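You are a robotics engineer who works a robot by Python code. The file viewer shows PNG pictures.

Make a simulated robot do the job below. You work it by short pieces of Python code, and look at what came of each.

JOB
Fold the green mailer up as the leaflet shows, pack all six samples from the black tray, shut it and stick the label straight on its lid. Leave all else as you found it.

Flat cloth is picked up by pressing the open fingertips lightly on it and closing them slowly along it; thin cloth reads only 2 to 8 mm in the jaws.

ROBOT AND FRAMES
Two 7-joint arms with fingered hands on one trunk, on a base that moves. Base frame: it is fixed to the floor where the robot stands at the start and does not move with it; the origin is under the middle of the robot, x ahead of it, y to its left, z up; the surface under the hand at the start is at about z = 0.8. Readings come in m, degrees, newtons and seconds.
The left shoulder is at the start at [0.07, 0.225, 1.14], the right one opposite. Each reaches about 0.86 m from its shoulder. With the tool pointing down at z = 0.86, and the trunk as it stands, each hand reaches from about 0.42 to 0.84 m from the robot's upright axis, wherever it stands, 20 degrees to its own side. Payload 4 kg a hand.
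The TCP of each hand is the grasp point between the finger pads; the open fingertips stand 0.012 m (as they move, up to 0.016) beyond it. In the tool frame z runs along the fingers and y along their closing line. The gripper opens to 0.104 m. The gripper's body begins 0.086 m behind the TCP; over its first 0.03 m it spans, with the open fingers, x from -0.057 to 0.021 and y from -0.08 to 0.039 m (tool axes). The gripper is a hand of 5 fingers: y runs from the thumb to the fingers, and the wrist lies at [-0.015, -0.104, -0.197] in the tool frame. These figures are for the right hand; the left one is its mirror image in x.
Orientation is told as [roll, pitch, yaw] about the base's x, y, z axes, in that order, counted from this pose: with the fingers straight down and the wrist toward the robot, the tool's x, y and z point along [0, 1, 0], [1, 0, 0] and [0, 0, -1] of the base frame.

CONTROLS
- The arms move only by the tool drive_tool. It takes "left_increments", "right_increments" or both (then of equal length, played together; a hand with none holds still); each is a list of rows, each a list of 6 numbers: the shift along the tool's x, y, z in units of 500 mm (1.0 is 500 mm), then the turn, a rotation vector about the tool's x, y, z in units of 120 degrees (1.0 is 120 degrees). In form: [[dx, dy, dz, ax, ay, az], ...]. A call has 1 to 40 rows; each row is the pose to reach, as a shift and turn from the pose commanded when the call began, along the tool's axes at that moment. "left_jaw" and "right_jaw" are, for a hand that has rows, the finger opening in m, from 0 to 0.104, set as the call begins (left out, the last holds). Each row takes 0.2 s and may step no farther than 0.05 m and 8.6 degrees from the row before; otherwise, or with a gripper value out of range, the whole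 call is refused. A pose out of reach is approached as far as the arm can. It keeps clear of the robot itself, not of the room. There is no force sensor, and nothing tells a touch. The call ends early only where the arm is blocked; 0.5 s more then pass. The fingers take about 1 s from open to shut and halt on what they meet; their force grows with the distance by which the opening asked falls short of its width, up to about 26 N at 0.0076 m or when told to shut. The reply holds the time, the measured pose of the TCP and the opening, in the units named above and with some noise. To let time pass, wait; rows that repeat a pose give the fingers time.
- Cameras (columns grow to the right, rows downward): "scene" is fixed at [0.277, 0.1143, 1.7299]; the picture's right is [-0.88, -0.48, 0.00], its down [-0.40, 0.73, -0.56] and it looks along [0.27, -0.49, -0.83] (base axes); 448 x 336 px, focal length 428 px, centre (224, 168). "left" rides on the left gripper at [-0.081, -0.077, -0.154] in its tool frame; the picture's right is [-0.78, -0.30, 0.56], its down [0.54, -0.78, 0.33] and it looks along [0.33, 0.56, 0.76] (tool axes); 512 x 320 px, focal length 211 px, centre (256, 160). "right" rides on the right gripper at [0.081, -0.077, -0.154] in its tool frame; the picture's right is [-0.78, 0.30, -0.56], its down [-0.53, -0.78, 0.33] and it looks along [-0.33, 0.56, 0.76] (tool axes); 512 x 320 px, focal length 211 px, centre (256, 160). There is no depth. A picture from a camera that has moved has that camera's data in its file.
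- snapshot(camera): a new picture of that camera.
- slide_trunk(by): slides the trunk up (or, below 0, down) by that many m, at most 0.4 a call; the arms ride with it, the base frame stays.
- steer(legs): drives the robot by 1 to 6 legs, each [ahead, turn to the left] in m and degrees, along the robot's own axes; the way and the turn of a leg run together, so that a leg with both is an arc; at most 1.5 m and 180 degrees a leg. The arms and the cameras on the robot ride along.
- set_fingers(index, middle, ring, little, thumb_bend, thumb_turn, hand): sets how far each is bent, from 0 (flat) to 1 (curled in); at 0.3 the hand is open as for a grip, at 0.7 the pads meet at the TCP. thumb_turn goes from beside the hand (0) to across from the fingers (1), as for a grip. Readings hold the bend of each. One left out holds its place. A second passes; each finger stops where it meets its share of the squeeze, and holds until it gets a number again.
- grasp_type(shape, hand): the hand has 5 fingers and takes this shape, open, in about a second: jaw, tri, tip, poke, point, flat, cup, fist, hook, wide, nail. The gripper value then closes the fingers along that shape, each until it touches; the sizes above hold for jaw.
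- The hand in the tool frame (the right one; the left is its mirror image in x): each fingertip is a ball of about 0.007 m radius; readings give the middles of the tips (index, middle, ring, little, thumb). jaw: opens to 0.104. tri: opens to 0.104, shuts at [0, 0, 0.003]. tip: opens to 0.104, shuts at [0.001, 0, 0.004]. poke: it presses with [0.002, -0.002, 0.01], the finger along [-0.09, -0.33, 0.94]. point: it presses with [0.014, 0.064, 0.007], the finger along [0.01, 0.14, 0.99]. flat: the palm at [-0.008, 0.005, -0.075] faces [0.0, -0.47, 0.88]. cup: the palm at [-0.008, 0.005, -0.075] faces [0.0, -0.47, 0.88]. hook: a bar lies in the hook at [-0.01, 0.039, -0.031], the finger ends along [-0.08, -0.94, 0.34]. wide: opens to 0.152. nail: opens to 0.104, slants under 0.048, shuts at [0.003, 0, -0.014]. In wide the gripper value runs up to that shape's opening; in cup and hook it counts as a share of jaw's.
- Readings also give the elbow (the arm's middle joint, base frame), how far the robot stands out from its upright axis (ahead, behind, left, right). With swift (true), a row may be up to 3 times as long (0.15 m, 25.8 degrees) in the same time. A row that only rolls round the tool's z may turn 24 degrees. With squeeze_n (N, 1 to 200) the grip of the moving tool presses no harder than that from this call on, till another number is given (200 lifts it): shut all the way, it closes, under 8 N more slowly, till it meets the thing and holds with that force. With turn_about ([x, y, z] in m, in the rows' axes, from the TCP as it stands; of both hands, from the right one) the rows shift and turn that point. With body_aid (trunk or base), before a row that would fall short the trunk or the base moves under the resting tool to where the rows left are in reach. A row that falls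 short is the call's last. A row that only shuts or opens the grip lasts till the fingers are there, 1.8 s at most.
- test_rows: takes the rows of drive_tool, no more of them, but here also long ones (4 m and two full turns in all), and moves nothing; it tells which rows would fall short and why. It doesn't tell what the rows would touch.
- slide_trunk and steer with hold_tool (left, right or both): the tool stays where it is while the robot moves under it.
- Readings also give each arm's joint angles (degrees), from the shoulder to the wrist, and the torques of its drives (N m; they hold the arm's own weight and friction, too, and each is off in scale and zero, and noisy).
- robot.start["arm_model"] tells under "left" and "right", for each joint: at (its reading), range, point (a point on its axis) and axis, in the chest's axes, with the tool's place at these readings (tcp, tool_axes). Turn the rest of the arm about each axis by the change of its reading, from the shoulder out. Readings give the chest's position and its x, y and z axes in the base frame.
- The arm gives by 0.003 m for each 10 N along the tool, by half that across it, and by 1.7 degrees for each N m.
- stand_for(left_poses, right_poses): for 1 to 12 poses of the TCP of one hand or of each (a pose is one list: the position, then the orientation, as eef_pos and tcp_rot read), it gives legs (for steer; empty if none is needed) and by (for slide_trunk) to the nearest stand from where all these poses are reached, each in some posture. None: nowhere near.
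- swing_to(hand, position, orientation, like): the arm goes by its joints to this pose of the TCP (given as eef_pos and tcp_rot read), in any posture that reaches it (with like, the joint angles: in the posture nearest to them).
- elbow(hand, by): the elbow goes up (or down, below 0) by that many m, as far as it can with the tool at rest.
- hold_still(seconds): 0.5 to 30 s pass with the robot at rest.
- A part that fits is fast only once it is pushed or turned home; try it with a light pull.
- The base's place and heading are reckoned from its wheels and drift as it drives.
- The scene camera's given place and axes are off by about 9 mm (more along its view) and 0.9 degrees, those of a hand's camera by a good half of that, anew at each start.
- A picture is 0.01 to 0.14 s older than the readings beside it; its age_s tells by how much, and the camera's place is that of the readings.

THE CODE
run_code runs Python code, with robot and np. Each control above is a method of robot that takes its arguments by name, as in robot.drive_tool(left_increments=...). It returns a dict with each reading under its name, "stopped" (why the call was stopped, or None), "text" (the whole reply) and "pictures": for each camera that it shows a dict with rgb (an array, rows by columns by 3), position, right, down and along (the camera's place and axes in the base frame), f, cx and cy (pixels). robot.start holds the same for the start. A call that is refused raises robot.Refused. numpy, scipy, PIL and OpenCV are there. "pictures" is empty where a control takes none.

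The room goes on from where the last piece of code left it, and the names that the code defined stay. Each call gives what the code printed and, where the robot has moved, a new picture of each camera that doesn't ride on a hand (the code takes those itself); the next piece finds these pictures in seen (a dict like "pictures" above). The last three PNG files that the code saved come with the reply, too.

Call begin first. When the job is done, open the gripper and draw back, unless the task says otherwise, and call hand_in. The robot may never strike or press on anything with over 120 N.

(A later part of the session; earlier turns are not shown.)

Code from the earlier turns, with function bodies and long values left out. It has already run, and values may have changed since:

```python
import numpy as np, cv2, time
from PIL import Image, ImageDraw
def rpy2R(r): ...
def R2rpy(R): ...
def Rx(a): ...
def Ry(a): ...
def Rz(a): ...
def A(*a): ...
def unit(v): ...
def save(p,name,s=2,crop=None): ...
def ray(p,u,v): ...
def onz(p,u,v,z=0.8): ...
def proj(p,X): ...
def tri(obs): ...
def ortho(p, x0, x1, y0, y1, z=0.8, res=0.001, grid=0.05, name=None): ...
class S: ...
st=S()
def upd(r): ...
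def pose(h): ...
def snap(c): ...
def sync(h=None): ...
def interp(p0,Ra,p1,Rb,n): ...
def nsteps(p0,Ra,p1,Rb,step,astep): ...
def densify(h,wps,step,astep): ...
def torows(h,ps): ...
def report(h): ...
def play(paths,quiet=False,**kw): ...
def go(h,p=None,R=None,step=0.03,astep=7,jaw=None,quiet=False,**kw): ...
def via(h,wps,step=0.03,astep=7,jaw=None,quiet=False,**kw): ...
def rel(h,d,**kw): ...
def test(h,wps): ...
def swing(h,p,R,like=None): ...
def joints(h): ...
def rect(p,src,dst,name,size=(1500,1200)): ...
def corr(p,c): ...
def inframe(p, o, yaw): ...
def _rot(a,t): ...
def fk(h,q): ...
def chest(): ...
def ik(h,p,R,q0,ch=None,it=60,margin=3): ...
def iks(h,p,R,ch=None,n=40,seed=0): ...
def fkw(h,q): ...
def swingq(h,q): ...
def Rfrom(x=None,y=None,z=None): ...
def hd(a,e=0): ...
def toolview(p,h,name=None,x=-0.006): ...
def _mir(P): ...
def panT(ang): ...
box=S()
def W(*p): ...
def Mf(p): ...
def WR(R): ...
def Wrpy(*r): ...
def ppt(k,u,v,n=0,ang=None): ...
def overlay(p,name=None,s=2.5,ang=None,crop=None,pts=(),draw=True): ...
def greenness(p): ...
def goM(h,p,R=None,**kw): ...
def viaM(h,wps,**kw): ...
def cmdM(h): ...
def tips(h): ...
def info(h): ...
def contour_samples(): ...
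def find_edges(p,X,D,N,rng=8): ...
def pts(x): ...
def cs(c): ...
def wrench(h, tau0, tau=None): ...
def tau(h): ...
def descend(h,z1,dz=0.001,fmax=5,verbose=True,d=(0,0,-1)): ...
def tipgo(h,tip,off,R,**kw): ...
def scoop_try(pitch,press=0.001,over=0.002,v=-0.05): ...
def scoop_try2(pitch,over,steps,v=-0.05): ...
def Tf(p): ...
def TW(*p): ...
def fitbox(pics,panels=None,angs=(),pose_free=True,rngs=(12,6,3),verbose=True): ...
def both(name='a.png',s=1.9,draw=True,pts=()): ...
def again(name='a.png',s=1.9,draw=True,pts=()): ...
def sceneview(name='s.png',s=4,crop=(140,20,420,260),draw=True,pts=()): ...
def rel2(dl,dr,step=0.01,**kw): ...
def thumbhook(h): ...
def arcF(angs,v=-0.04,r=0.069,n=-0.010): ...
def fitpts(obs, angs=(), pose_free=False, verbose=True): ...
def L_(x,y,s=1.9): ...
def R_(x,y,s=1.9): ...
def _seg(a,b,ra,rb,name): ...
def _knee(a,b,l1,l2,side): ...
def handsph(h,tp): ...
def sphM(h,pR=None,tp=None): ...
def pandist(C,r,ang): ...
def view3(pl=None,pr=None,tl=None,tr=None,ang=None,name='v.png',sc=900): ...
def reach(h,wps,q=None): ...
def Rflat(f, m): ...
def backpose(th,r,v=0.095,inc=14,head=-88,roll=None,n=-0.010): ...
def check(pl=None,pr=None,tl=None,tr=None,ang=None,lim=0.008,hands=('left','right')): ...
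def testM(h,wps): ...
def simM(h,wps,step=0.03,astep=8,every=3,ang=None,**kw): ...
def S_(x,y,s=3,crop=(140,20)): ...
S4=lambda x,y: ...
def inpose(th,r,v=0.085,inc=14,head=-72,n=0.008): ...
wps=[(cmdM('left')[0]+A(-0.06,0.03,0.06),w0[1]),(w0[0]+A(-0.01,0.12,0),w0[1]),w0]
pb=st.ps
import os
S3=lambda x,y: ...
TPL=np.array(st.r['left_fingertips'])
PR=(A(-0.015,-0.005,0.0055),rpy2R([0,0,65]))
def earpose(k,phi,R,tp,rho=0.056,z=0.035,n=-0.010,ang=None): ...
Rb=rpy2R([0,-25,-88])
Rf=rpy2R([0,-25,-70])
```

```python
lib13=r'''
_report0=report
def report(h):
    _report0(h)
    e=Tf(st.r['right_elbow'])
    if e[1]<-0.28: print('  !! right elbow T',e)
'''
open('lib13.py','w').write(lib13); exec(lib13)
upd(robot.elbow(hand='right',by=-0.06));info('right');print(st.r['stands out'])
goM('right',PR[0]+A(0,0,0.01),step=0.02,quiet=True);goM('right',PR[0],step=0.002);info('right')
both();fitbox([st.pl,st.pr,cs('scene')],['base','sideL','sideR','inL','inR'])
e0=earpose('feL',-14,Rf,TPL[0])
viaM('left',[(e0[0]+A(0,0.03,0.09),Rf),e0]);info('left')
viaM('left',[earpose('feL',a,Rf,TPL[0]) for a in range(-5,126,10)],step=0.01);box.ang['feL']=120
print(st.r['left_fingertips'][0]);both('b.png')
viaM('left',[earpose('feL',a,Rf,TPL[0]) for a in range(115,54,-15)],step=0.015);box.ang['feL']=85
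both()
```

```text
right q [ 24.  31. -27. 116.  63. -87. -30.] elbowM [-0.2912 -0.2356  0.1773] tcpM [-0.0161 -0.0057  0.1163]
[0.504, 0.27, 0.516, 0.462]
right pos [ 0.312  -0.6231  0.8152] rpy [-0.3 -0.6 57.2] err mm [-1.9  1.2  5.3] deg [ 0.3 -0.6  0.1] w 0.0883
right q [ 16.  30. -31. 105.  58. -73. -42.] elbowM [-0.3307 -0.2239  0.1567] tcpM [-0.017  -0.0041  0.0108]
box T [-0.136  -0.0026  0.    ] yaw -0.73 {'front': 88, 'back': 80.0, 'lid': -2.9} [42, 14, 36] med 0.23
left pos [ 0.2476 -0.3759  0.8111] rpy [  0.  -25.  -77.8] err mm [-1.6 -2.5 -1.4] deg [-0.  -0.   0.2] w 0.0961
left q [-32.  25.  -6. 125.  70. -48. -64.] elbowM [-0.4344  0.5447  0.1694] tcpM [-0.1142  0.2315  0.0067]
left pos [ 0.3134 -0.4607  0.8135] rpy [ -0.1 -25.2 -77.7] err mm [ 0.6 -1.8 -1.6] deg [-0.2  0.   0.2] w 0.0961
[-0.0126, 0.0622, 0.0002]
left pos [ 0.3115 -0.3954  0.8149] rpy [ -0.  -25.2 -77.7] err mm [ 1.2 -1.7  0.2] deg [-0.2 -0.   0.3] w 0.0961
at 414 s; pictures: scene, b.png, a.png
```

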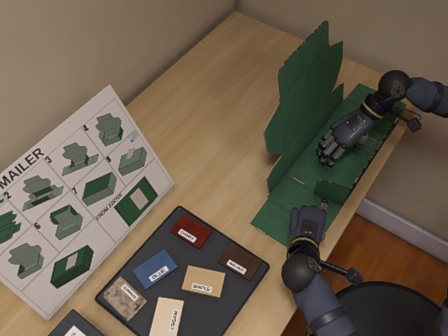

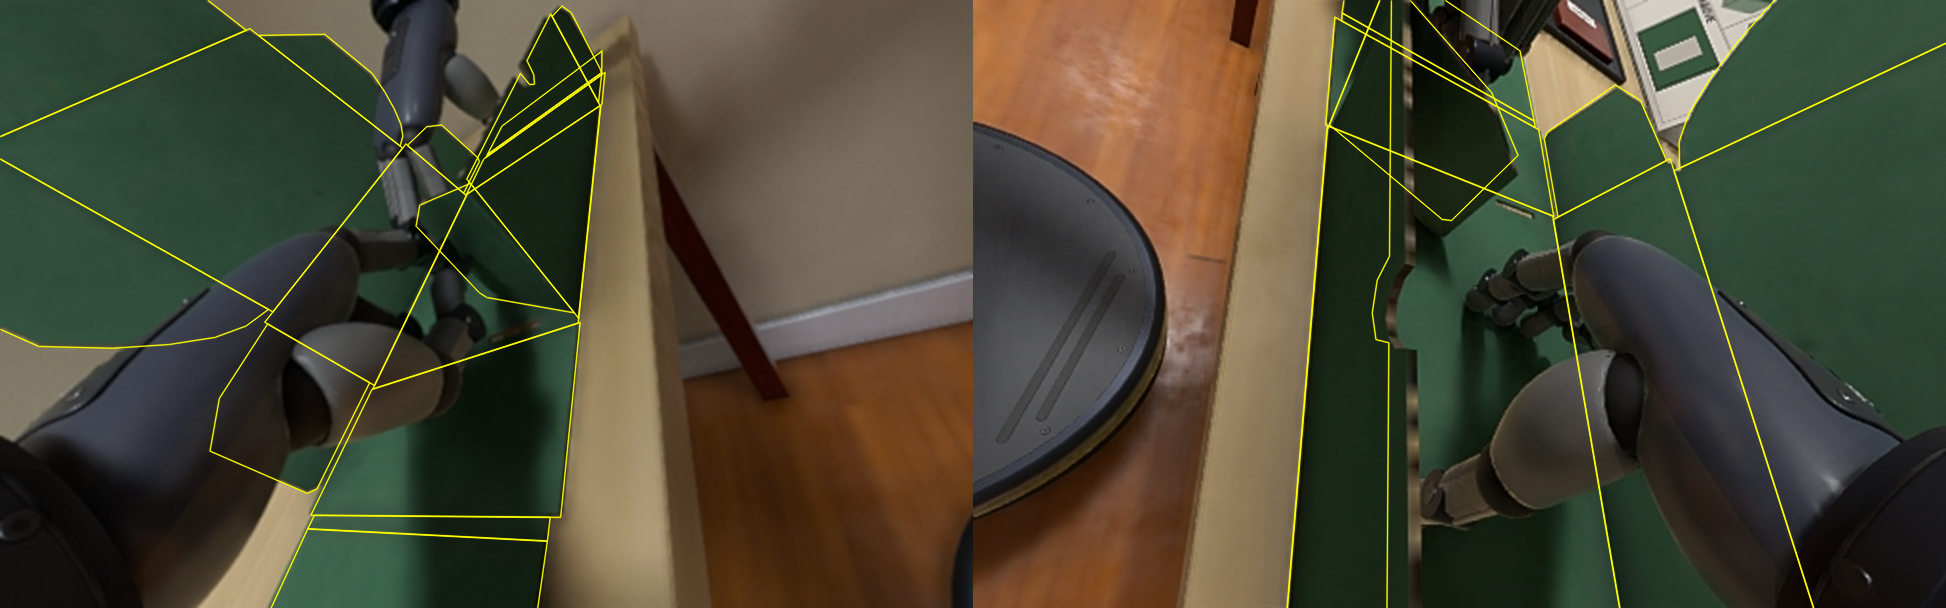

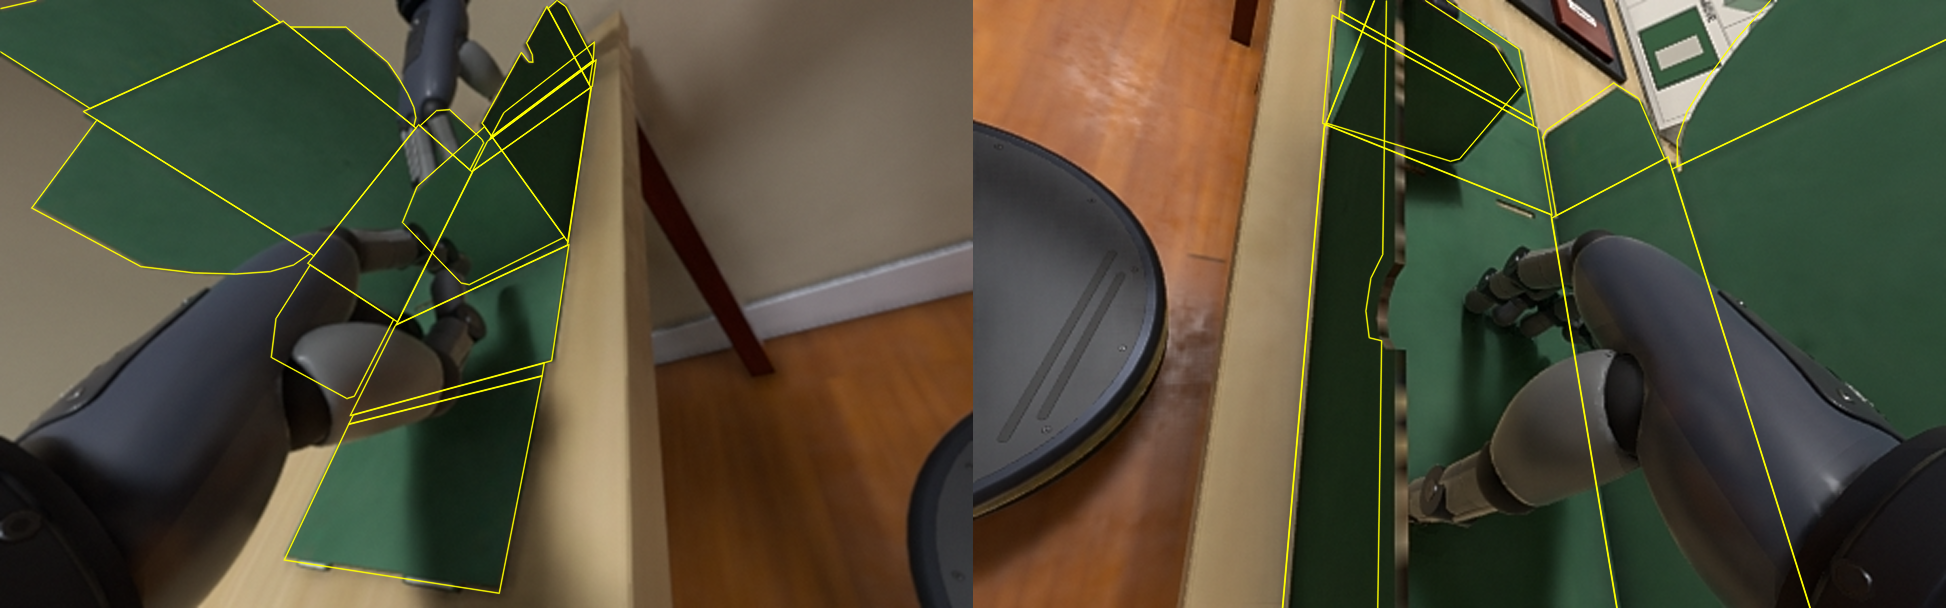

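```python
box.ang['front']=90
e0=earpose('beL',-16,Rb,TPL[0])
wps=[(A(-0.02,0.30,0.04),Rf),(e0[0]+A(0,0.07,0.0),Rb),e0]
simM('left',wps,every=2);print(testM('left',wps))
```

```text
0 [-19.  27.  -4. 118.  74. -53. -60.]  [-0.5   0.55  0.15] LR 134(iT,m1)
2 [-19.  33.   3. 116.  84. -57. -62.]  [-0.49  0.58  0.16] LR 179(iT,m1)
4 [ -3.  34.  -3. 101.  90. -64. -70.]  [-0.41  0.57  0.16] LR 176(iT,m1)
6 [ 13.  32. -10.  81.  93. -73. -81.]  [-0.34  0.54  0.16] LR 187(iT,m1) | l-TRAY:t0+12
8 [ 21.  28. -14.  71.  93. -76. -85.]  [-0.3   0.52  0.17] LR 177(iT,m1) | l-TRAY:t0+8
10 [ 23.  24. -17.  72.  89. -73. -81.]  [-0.29  0.49  0.16] LR 137(iT,m1)
every row is in reach
at 414 s; pictures: scene
```

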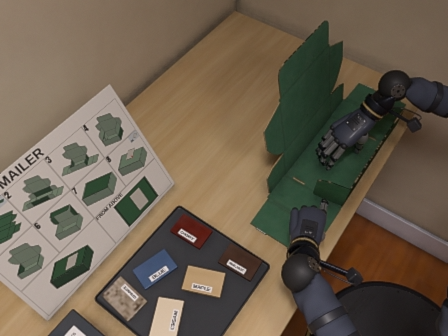

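```python
wps=[(A(-0.02,0.30,0.06),Rf),(e0[0]+A(0,0.05,0.02),Rb),e0]
viaM('left',wps)
def wall_ang(phi): 
    a=dict(box.ang);a['back']=np.interp(phi,[0,20],[80,90]);return a
viaM('left',[earpose('beL',a,Rb,TPL[0],ang=wall_ang(a)) for a in list(range(-5,116,10))+[124]],step=0.01);box.ang['beL']=120;box.ang['back']=91
print(st.r['left_fingertips'][0]);both('b.png')
viaM('left',[earpose('beL',a,Rb,TPL[0]) for a in range(115,54,-15)],step=0.015);box.ang['beL']=85
p,R=cmdM('left');goM('left',A(-0.01,0.30,0.07),rpy2R([0,-10,-70]))
both()
```

```text
left pos [ 0.4853 -0.4091  0.8072] rpy [ -0.5 -25.2 -95.7] err mm [ 1.1 -1.2 -1.3] deg [-0.2  0.5  0. ] w 0.0961
left pos [ 0.393  -0.4704  0.8123] rpy [ -0.4 -25.3 -95.7] err mm [ 1.  -0.5 -1.1] deg [-0.3  0.4  0.1] w 0.0961
[-0.0139, 0.0626, 0.0003]
left pos [ 0.4125 -0.4102  0.8115] rpy [ -0.5 -25.3 -95.7] err mm [ 0.6 -1.5 -1.1] deg [-0.3  0.5  0. ] w 0.0
left pos [ 0.3595 -0.3236  0.8737] rpy [ -0.6  -9.9 -77.6] err mm [-0.8 -1.1 -0.7] deg [-0.   0.6  0.2] w 0.0
at 424 s; pictures: scene, b.png, a.png
```

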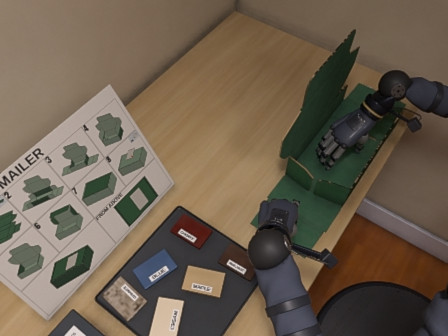

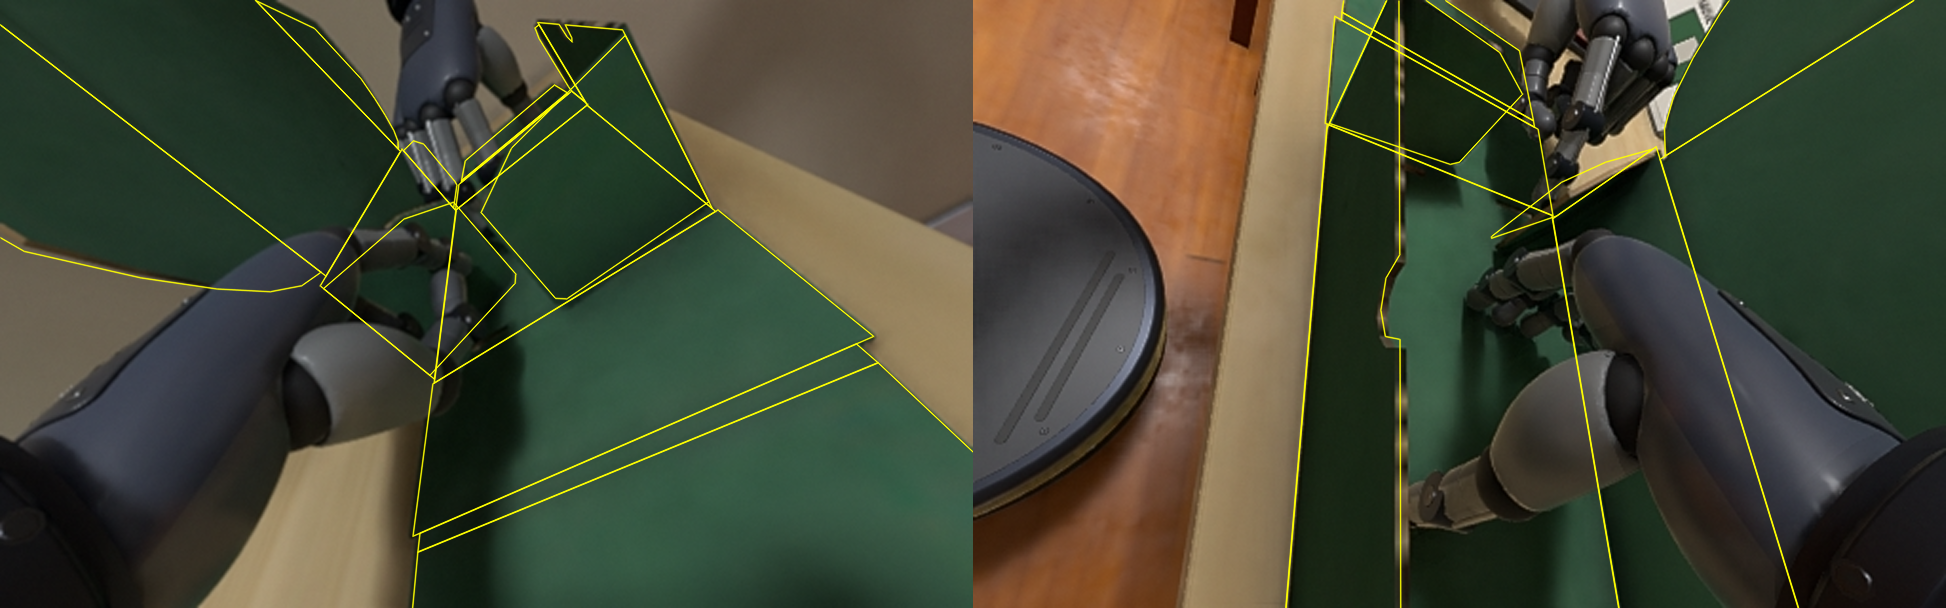

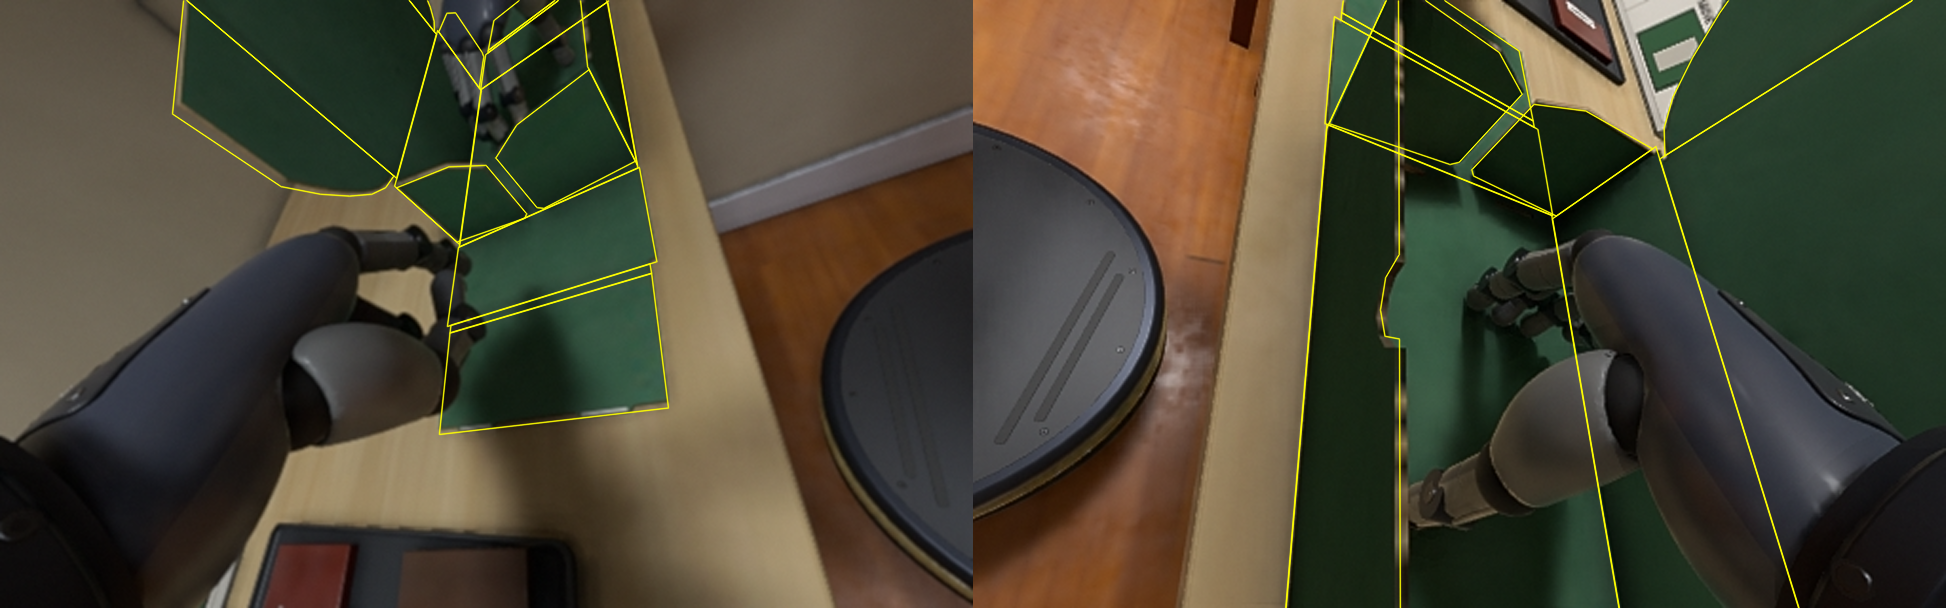

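```python
fitbox([st.pl,st.pr,cs('scene')],['base','sideL','sideR','inL','inR'])
box.ang['back']=90
THL=thumbhook('left');upd(robot.hold_still(seconds=1));print(st.r['left_fingertips'])
Rs=rpy2R([0,-9,-65])
def tp(tip,R,off): return (np.array(tip)-R@off,R)
print(check(tp((-0.012,0.312,0.003),Rs,THL),hands=['left']))
print(check(tp((-0.012,0.275,0.08),Rs,THL),hands=['left'],ang=dict(box.ang,sideL=25)))
print(testM('left',[tp((-0.012,0.312,0.003),Rs,THL)]))
```

```text
box T [-0.1357 -0.0049  0.    ] yaw -0.67 {'front': 90, 'back': 91, 'lid': -2.9, 'feL': 85, 'beL': 85} [16, 11, 27] med 0.2
[[-0.0119, 0.0972, -0.0248], [0.0107, 0.0756, -0.0074], [0.0299, 0.0671, -0.012], [0.0464, 0.0529, -0.0273], [-0.0004, -0.0277, -0.0145]]
[[-0.0122, 0.0973, -0.0247], [0.0111, 0.0914, -0.0096], [0.0306, 0.0823, -0.0142], [0.0494, 0.0645, -0.0292], [-0.0004, -0.0277, -0.0145]]
LR 128(iT,m1) | l-table:t1-3 | l-TRAY:t1+7
LR 110(iT,m1) | l-inL:t2+1,tT+3
every row is in reach
at 431 s; pictures: scene
```

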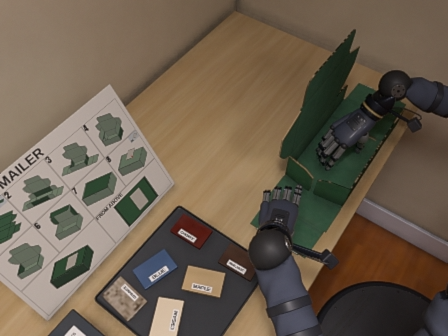

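```python
Rs=rpy2R([0,-9,-75])
viaM('left',[tp((0,0.311,0.04),Rs,THL)]);viaM('left',[tp((0,0.311,0.008),Rs,THL)],quiet=True)
viaM('left',[tp((0,0.311,0.003),Rs,THL)],step=0.003,quiet=True);print(Mf(tips('left'))[4])
viaM('left',[tp((0,0.3005,0.003),Rs,THL)],step=0.002,quiet=True);print(Mf(tips('left'))[4])
ims=[overlay(cs('left'),s=2.5,crop=(150,110,400,320))]
for hs in ((0.003,0.006,0.009,0.012),(0.016,0.02,0.025,0.03)):
    viaM('left',[tp((0,0.3005-h*h/0.22,0.003+h),Rs,THL) for h in hs],step=0.003,quiet=True);print(Mf(tips('left'))[4])
    ims.append(overlay(cs('left'),s=2.5,crop=(150,110,400,320)))
Image.fromarray(np.hstack(ims)).save('a.png')
```

```text
left pos [ 0.3752 -0.3441  0.8332] rpy [ -0.3  -9.  -83. ] err mm [-0.2  0.5 -1.2] deg [-0.   0.3 -0.2] w 0.1123
[0.0008 0.3087 0.0041]
[-0.0001  0.3037  0.0036]
[-0.0007  0.3036  0.0118]
[0.0002 0.2998 0.0289]
at 439 s; pictures: scene, a.png
```

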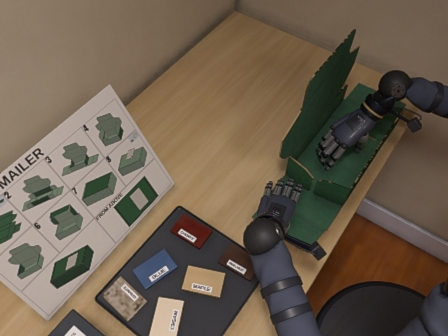

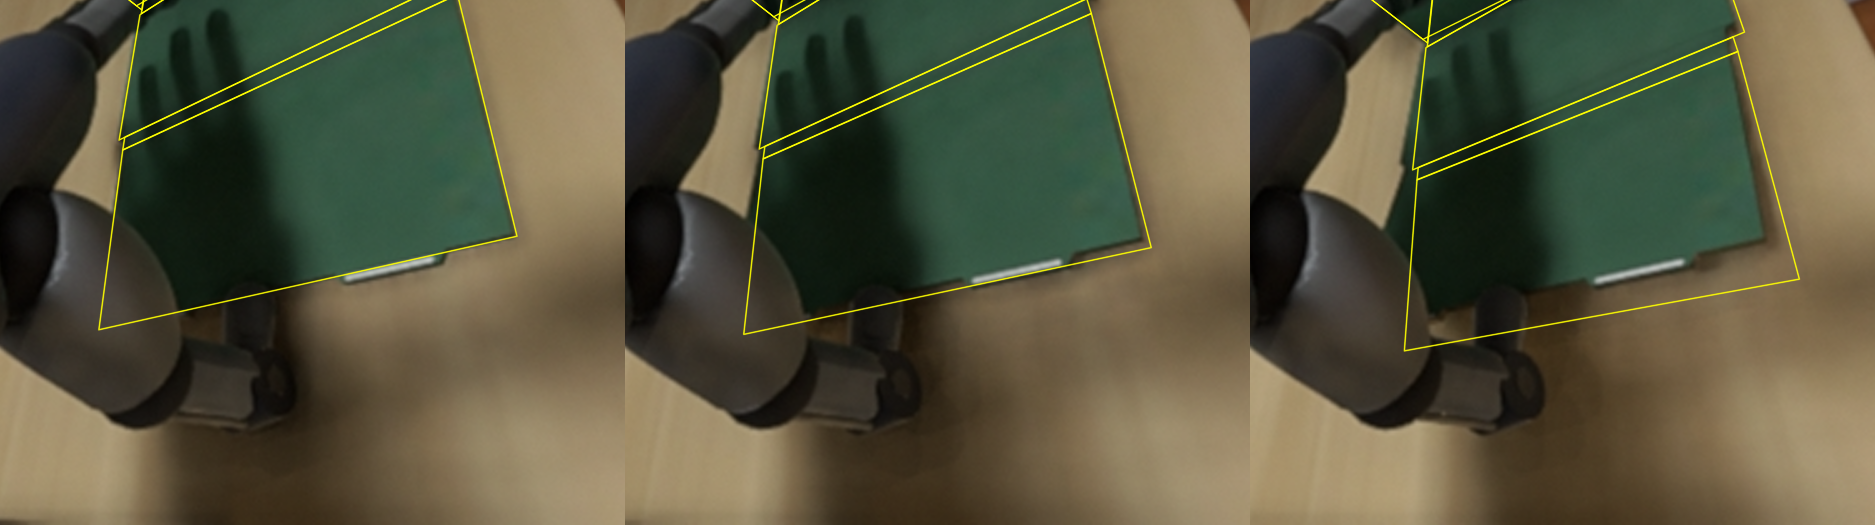

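```python
viaM('left',[tp((0,0.3005-h*h/0.27-0.001,0.003+h),Rs,THL) for h in np.arange(0.036,0.095,0.008)],step=0.005,quiet=True);print(Mf(tips('left'))[4])
box.ang['sideL']=27;box.ang['stripL']=3;box.ang['inL']=3
both('b.png')
viaM('left',[tp((0,0.315,0.085),Rs,THL),tp((0,0.322,0.06),Rs,THL)],step=0.01,quiet=True)
box.ang['sideL']=14;box.ang['stripL']=2;box.ang['inL']=2
both()
```

```text
[-0.001   0.2676  0.0952]
at 445 s; pictures: scene, b.png, a.png
```

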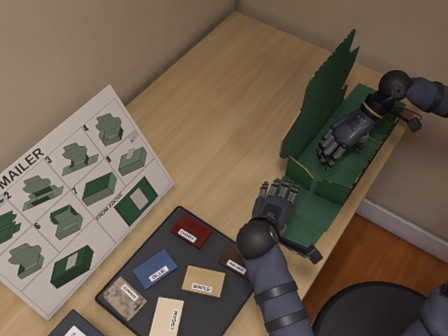

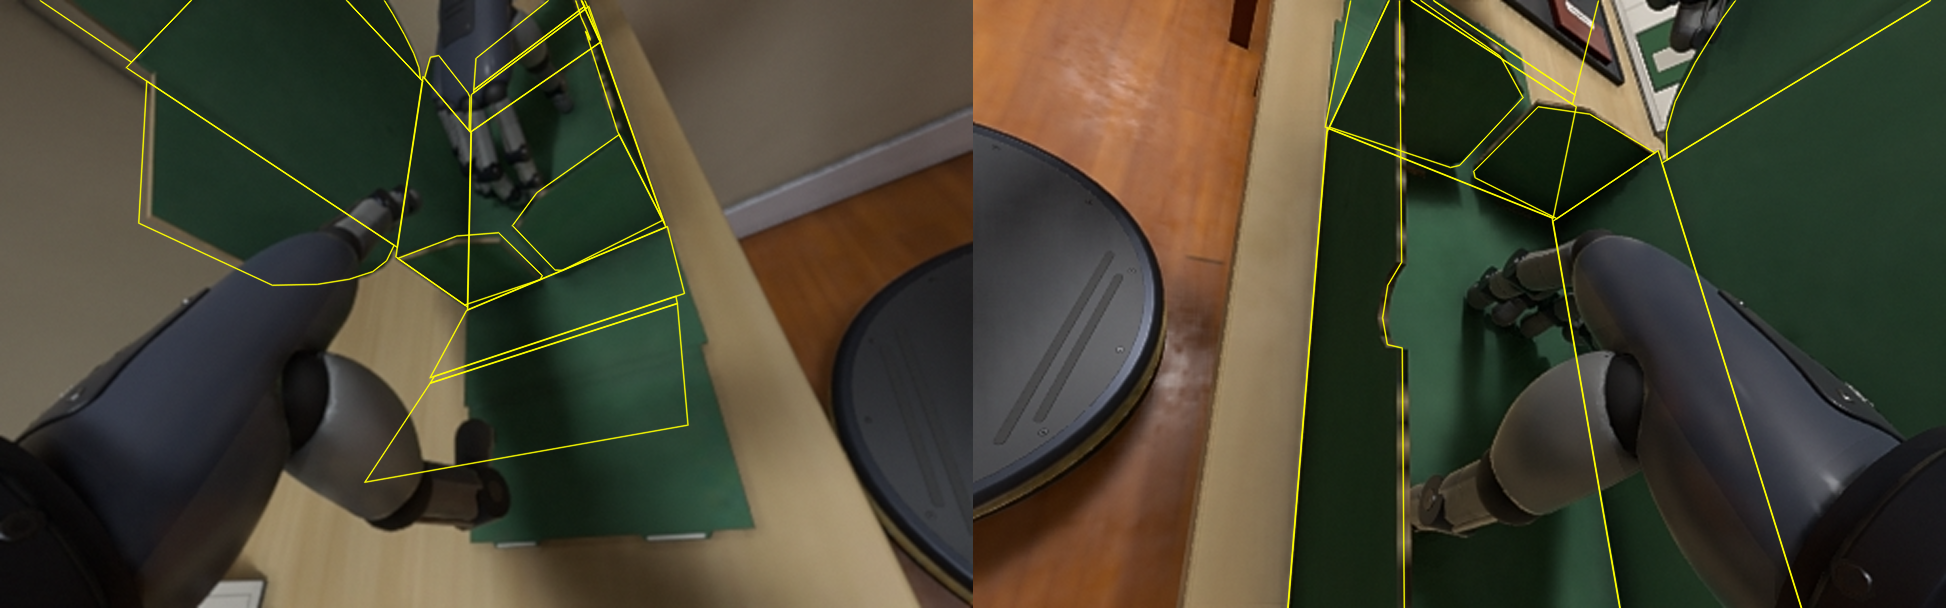

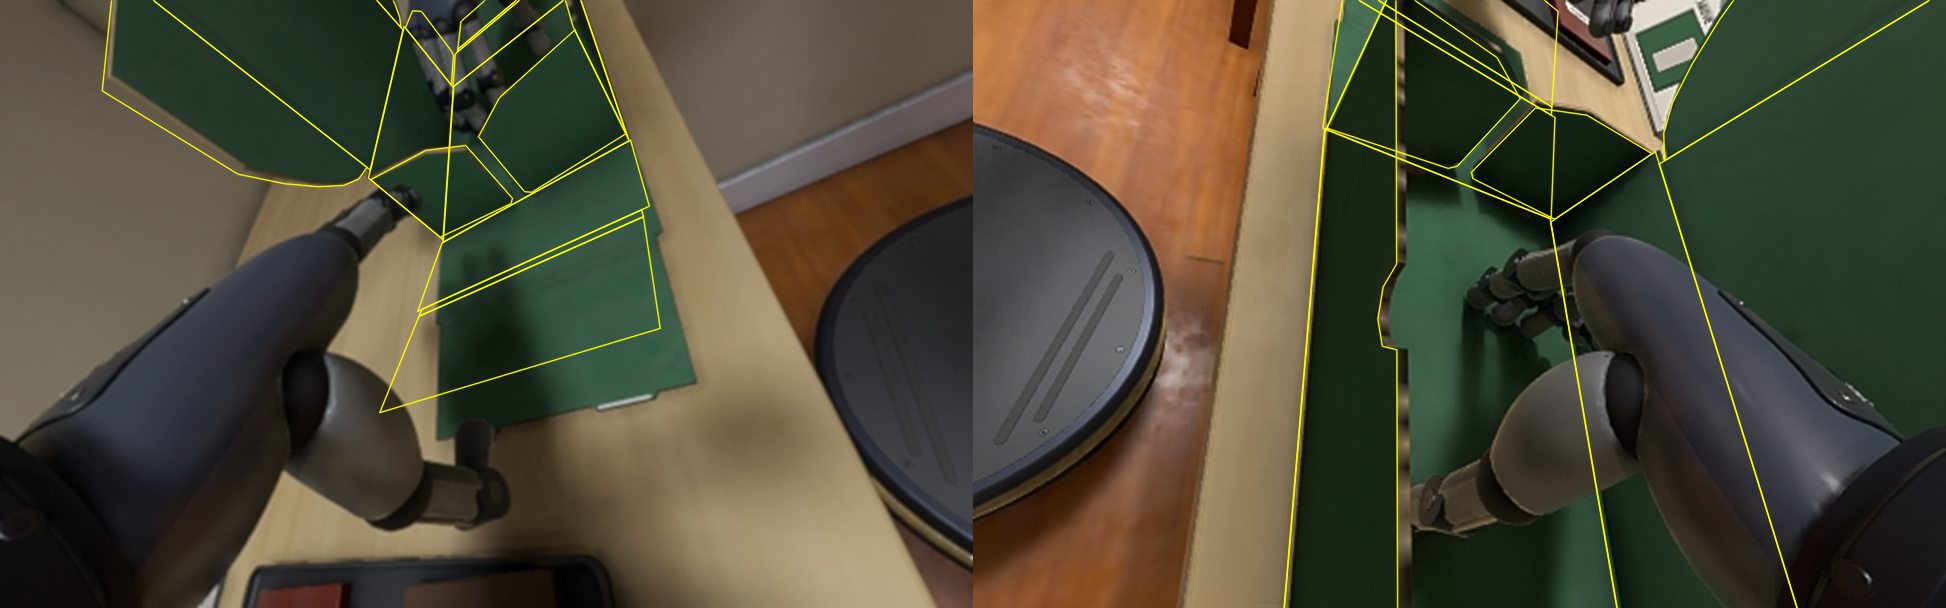

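```python
box.ang.update(sideL=1,stripL=0,inL=0)
fitbox([st.pl,st.pr,cs('scene')],['base','sideL','sideR','inL','inR'],angs=['sideL'])
print(ppt('inL',0,0.297))
overlay(st.pl,'a.png',s=3,crop=(180,80,420,260));
```

```text
box T [-0.1359 -0.0043  0.    ] yaw -0.62 {'front': 90, 'back': 90, 'lid': -2.9, 'feL': 85, 'beL': 85, 'sideL': 0.7, 'stripL': 0, 'inL': 0} [25, 11, 20] med 0.19
[0.     0.297  0.0021]
at 445 s; pictures: a.png
```

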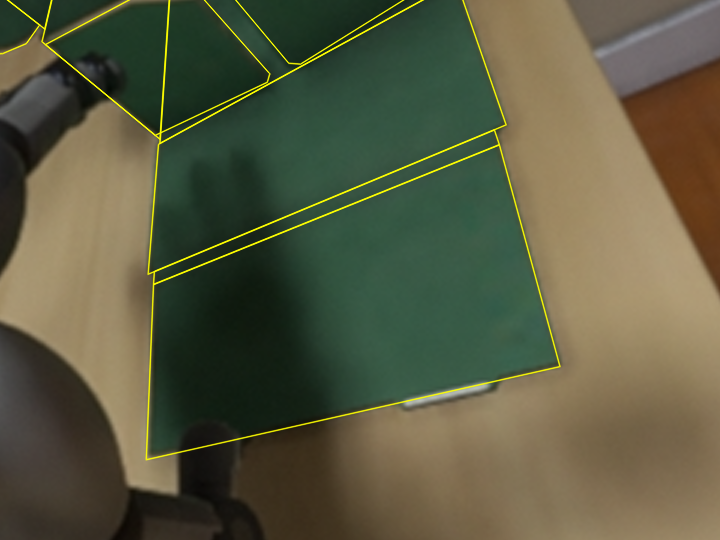

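```python
box.ang.update(sideL=0)
Rs=rpy2R([0,-15,-80])
viaM('left',[tp((-0.02,0.335,0.05),Rs,THL)],quiet=True)
rel('right',(0,0,0.11),quiet=True)
pp=A(-0.0835,0.04,0.062);Rp=rpy2R([0,0,0])
goM('right',pp+A(0,0,0.06),Rp,jaw=0.04);upd(robot.hold_still(seconds=0.5));goM('right',pp,step=0.015,quiet=True)
go('right',jaw=0.0,squeeze_n=12,quiet=True);upd(robot.hold_still(seconds=0.7));print(st.r['right_fingertips'])
Q=Rx(8)@Ry(3);piv=A(0.04,-0.2,0)
up=(piv+Q@(pp-piv)+A(0,0,0.0),Q@Rp);print(up[0])
viaM('right',[up],step=0.008,astep=2)
both(draw=False);sceneview(s=3,crop=(220,0,448,270),draw=False)
```

```text
right pos [ 0.2497 -0.5716  0.9274] rpy [ 0.3  0.  -7.6] err mm [-1.6  0.1  1. ] deg [ 0.3 -0.   0.2] w 0.04
[[0.006, 0.0038, 0.0026], [-0.0122, 0.0039, 0.0036], [-0.0278, 0.0028, 0.001], [-0.0429, 0.0021, -0.0128], [0.0002, -0.0089, 0.0023]]
[-0.0801  0.0281  0.1011]
right pos [ 0.2526 -0.5841  0.9058] rpy [ 7.9  2.9 -7. ] err mm [-0.4 -0.2  0.3] deg [-0.1 -0.1  0.4] w 0.0
at 456 s; pictures: scene, a.png, s.png
```

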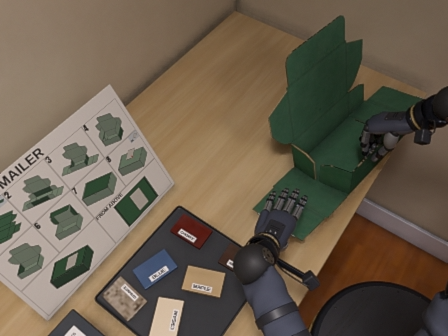

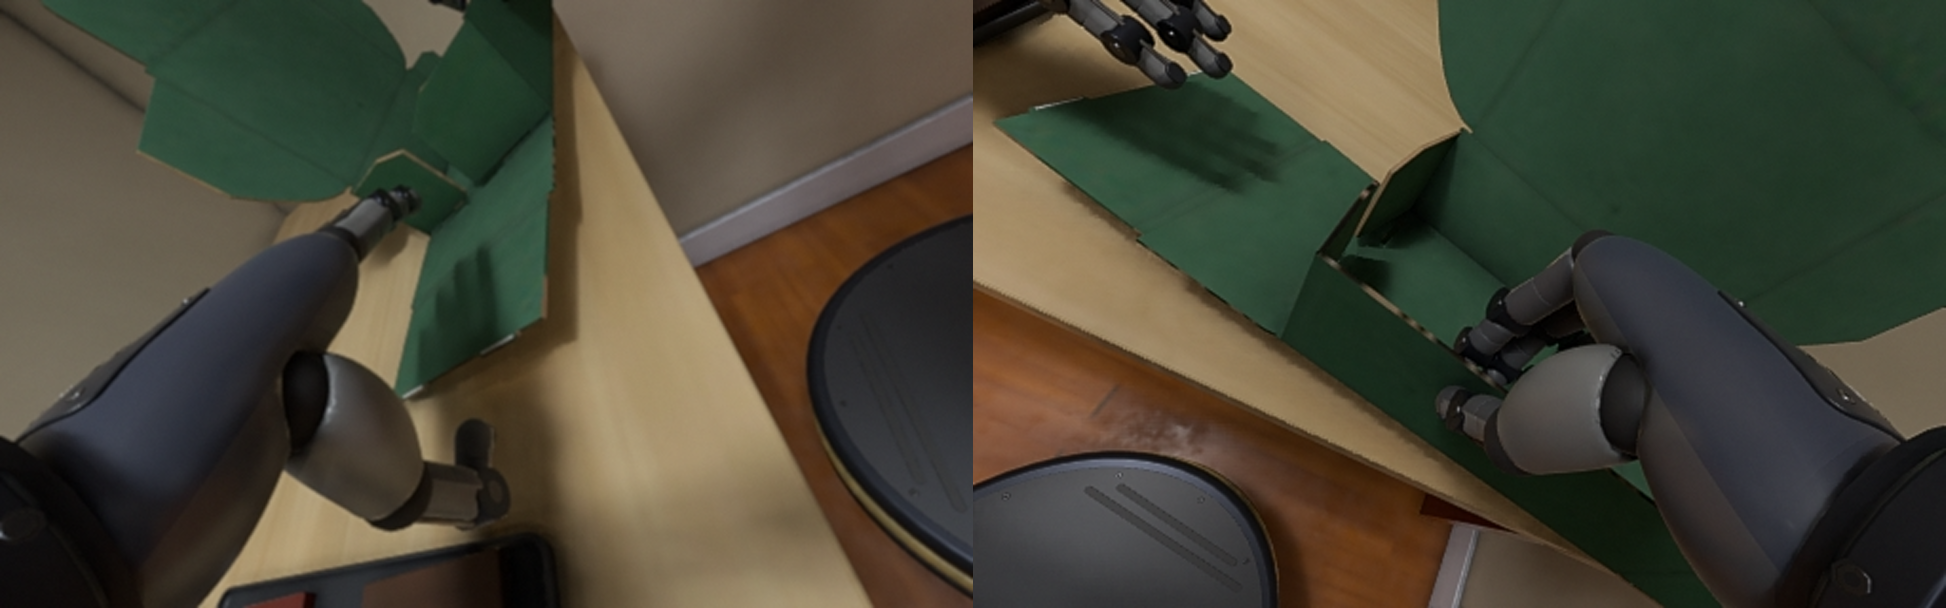

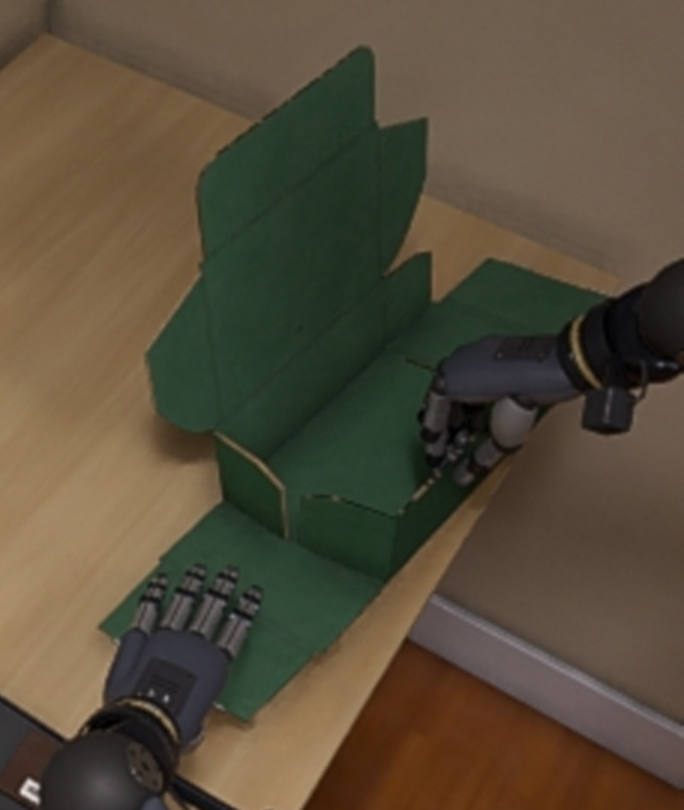

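```python
for nm,ob in dict(front=[(st.pl,*L_(545,319)),(st.pr,*R_(997,122)),(st.ps,*S3(247,720))],rear=[(st.pl,*L_(397,393)),(st.pr,*R_(1228,72)),(st.ps,*S3(100,627))]).items():
    X,e=tri(ob);print(nm,Mf(X),e)
print(Mf(tips('left')))
```

```text
front [-0.0517  0.2811  0.0392] [0.0021, 0.0012, 0.0018]
rear [0.0907 0.2581 0.0036] [0.0024, 0.001, 0.0017]
[[-0.0113  0.2174  0.0898]
 [ 0.0138  0.2097  0.0867]
 [ 0.034   0.2234  0.088 ]
 [ 0.0499  0.2495  0.0954]
 [-0.0211  0.3336  0.0474]]
at 456 s; pictures: none, as the robot has not moved
```

```python
Rs=rpy2R([0,-6,-90])
viaM('left',[tp((-0.025,0.305,0.03),Rs,THL),tp((-0.025,0.295,0.010),Rs,THL),tp((-0.025,0.262,0.010),Rs,THL),tp((-0.025,0.262,0.022),Rs,THL)],step=0.01)
dn=(A(-0.083,0.030,0.068),Rx(3)@Rp)
viaM('right',[dn],step=0.006,astep=1.5)
both(draw=False);sceneview(s=3,crop=(220,0,448,270),draw=False)
```

```text
left pos [ 0.3376 -0.3886  0.8117] rpy [ -0.2  -5.9 -97.7] err mm [ 1.7 -0.  -3.2] deg [0.1 0.2 0.1] w 0.1118
right pos [ 0.2494 -0.5823  0.8728] rpy [ 3.2 -0.1 -7.7] err mm [-1.  -0.6  0.4] deg [ 0.2 -0.1  0.1] w 0.0
at 460 s; pictures: scene, a.png, s.png
```

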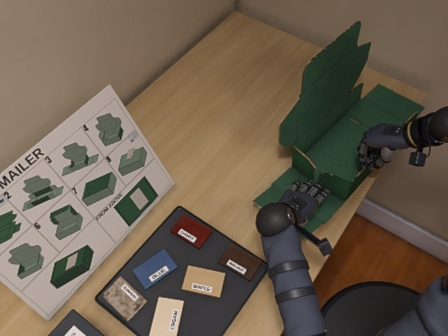

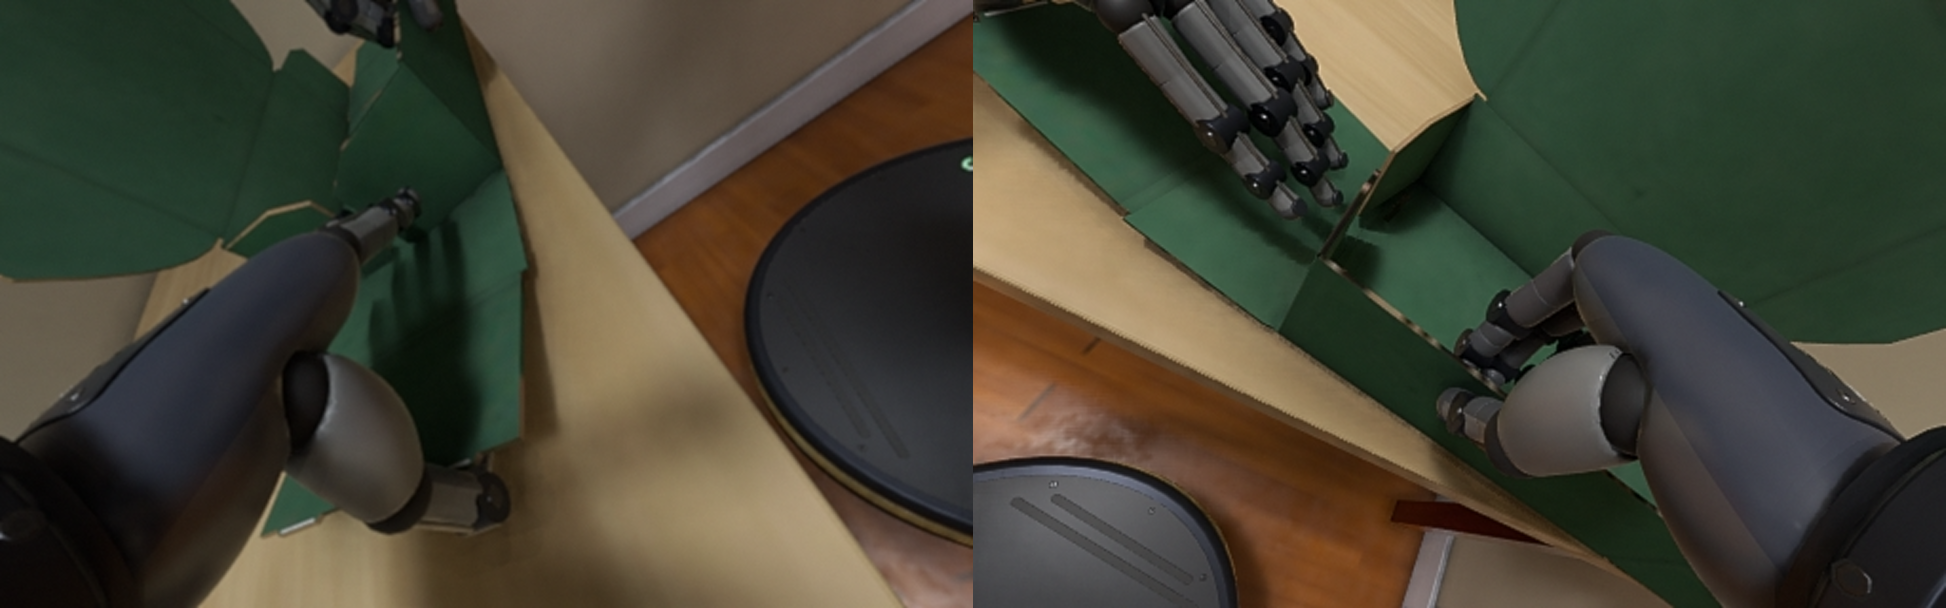

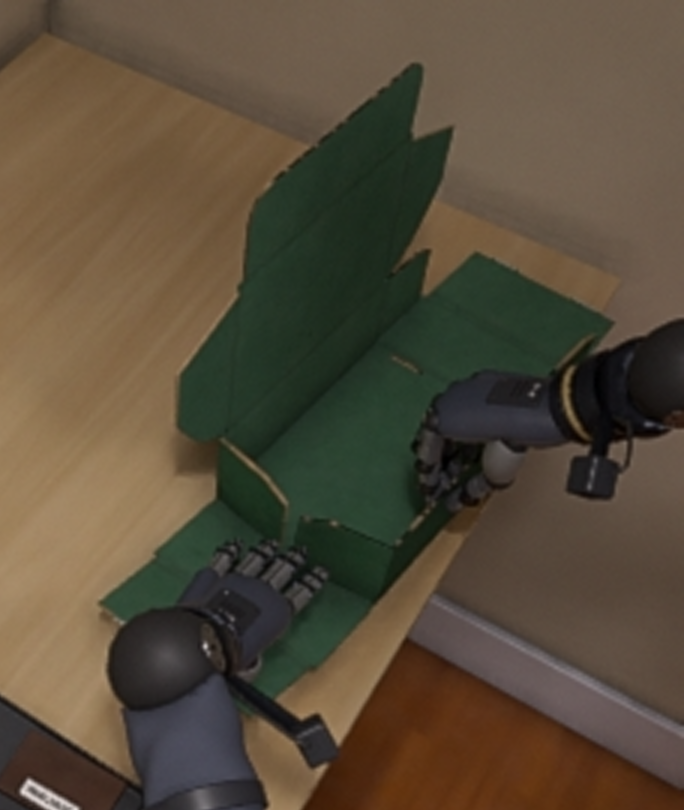

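```python
p,R=cmdM('left');tipL=p+R@THL
viaM('left',[tp(tipL,rpy2R([0,-20,-90]),THL)],astep=3,quiet=True)
go('right',jaw=0.04,quiet=True);rel('right',(0,0,0.06),quiet=True)
both();sceneview(s=3,crop=(220,0,448,270),draw=False)
fitpts([(st.ps,('inR',0.076,-0.297),S3(478,252)),(st.ps,('inR',-0.076,-0.297),S3(613,322)),(st.ps,('base',0.043,-0.12),S3(405,364))],pose_free=True)
box.ang['sideL']=8
PR=(A(-0.012,-0.005,0.0055),rpy2R([0,0,65]))
goM('right',PR[0]+A(0,0,0.115),PR[1],jaw=0.09,squeeze_n=200);print(check(pr=PR,hands=['right']))
both();sceneview(s=3,crop=(220,0,448,270))
```

```text
box T [-0.1487 -0.0305  0.    ] yaw -7.5 {'front': 90, 'back': 90, 'lid': -2.9, 'feL': 85, 'beL': 85, 'sideL': 0, 'stripL': 0, 'inL': 0} res [-0.8 -0.7 -0.1  1.1  0.7 -0.2]
right pos [ 0.2992 -0.6472  0.9246] rpy [ 0.  -0.1 50.3] err mm [-0.4  1.6 -0.3] deg [ 0.1 -0.1  0. ] w 0.0906
LR 109(mT,m1) | r-base:mT-6,iT-5,tT-5,rT-2 | r-table:mT-3
at 466 s; pictures: scene, a.png, s.png
```

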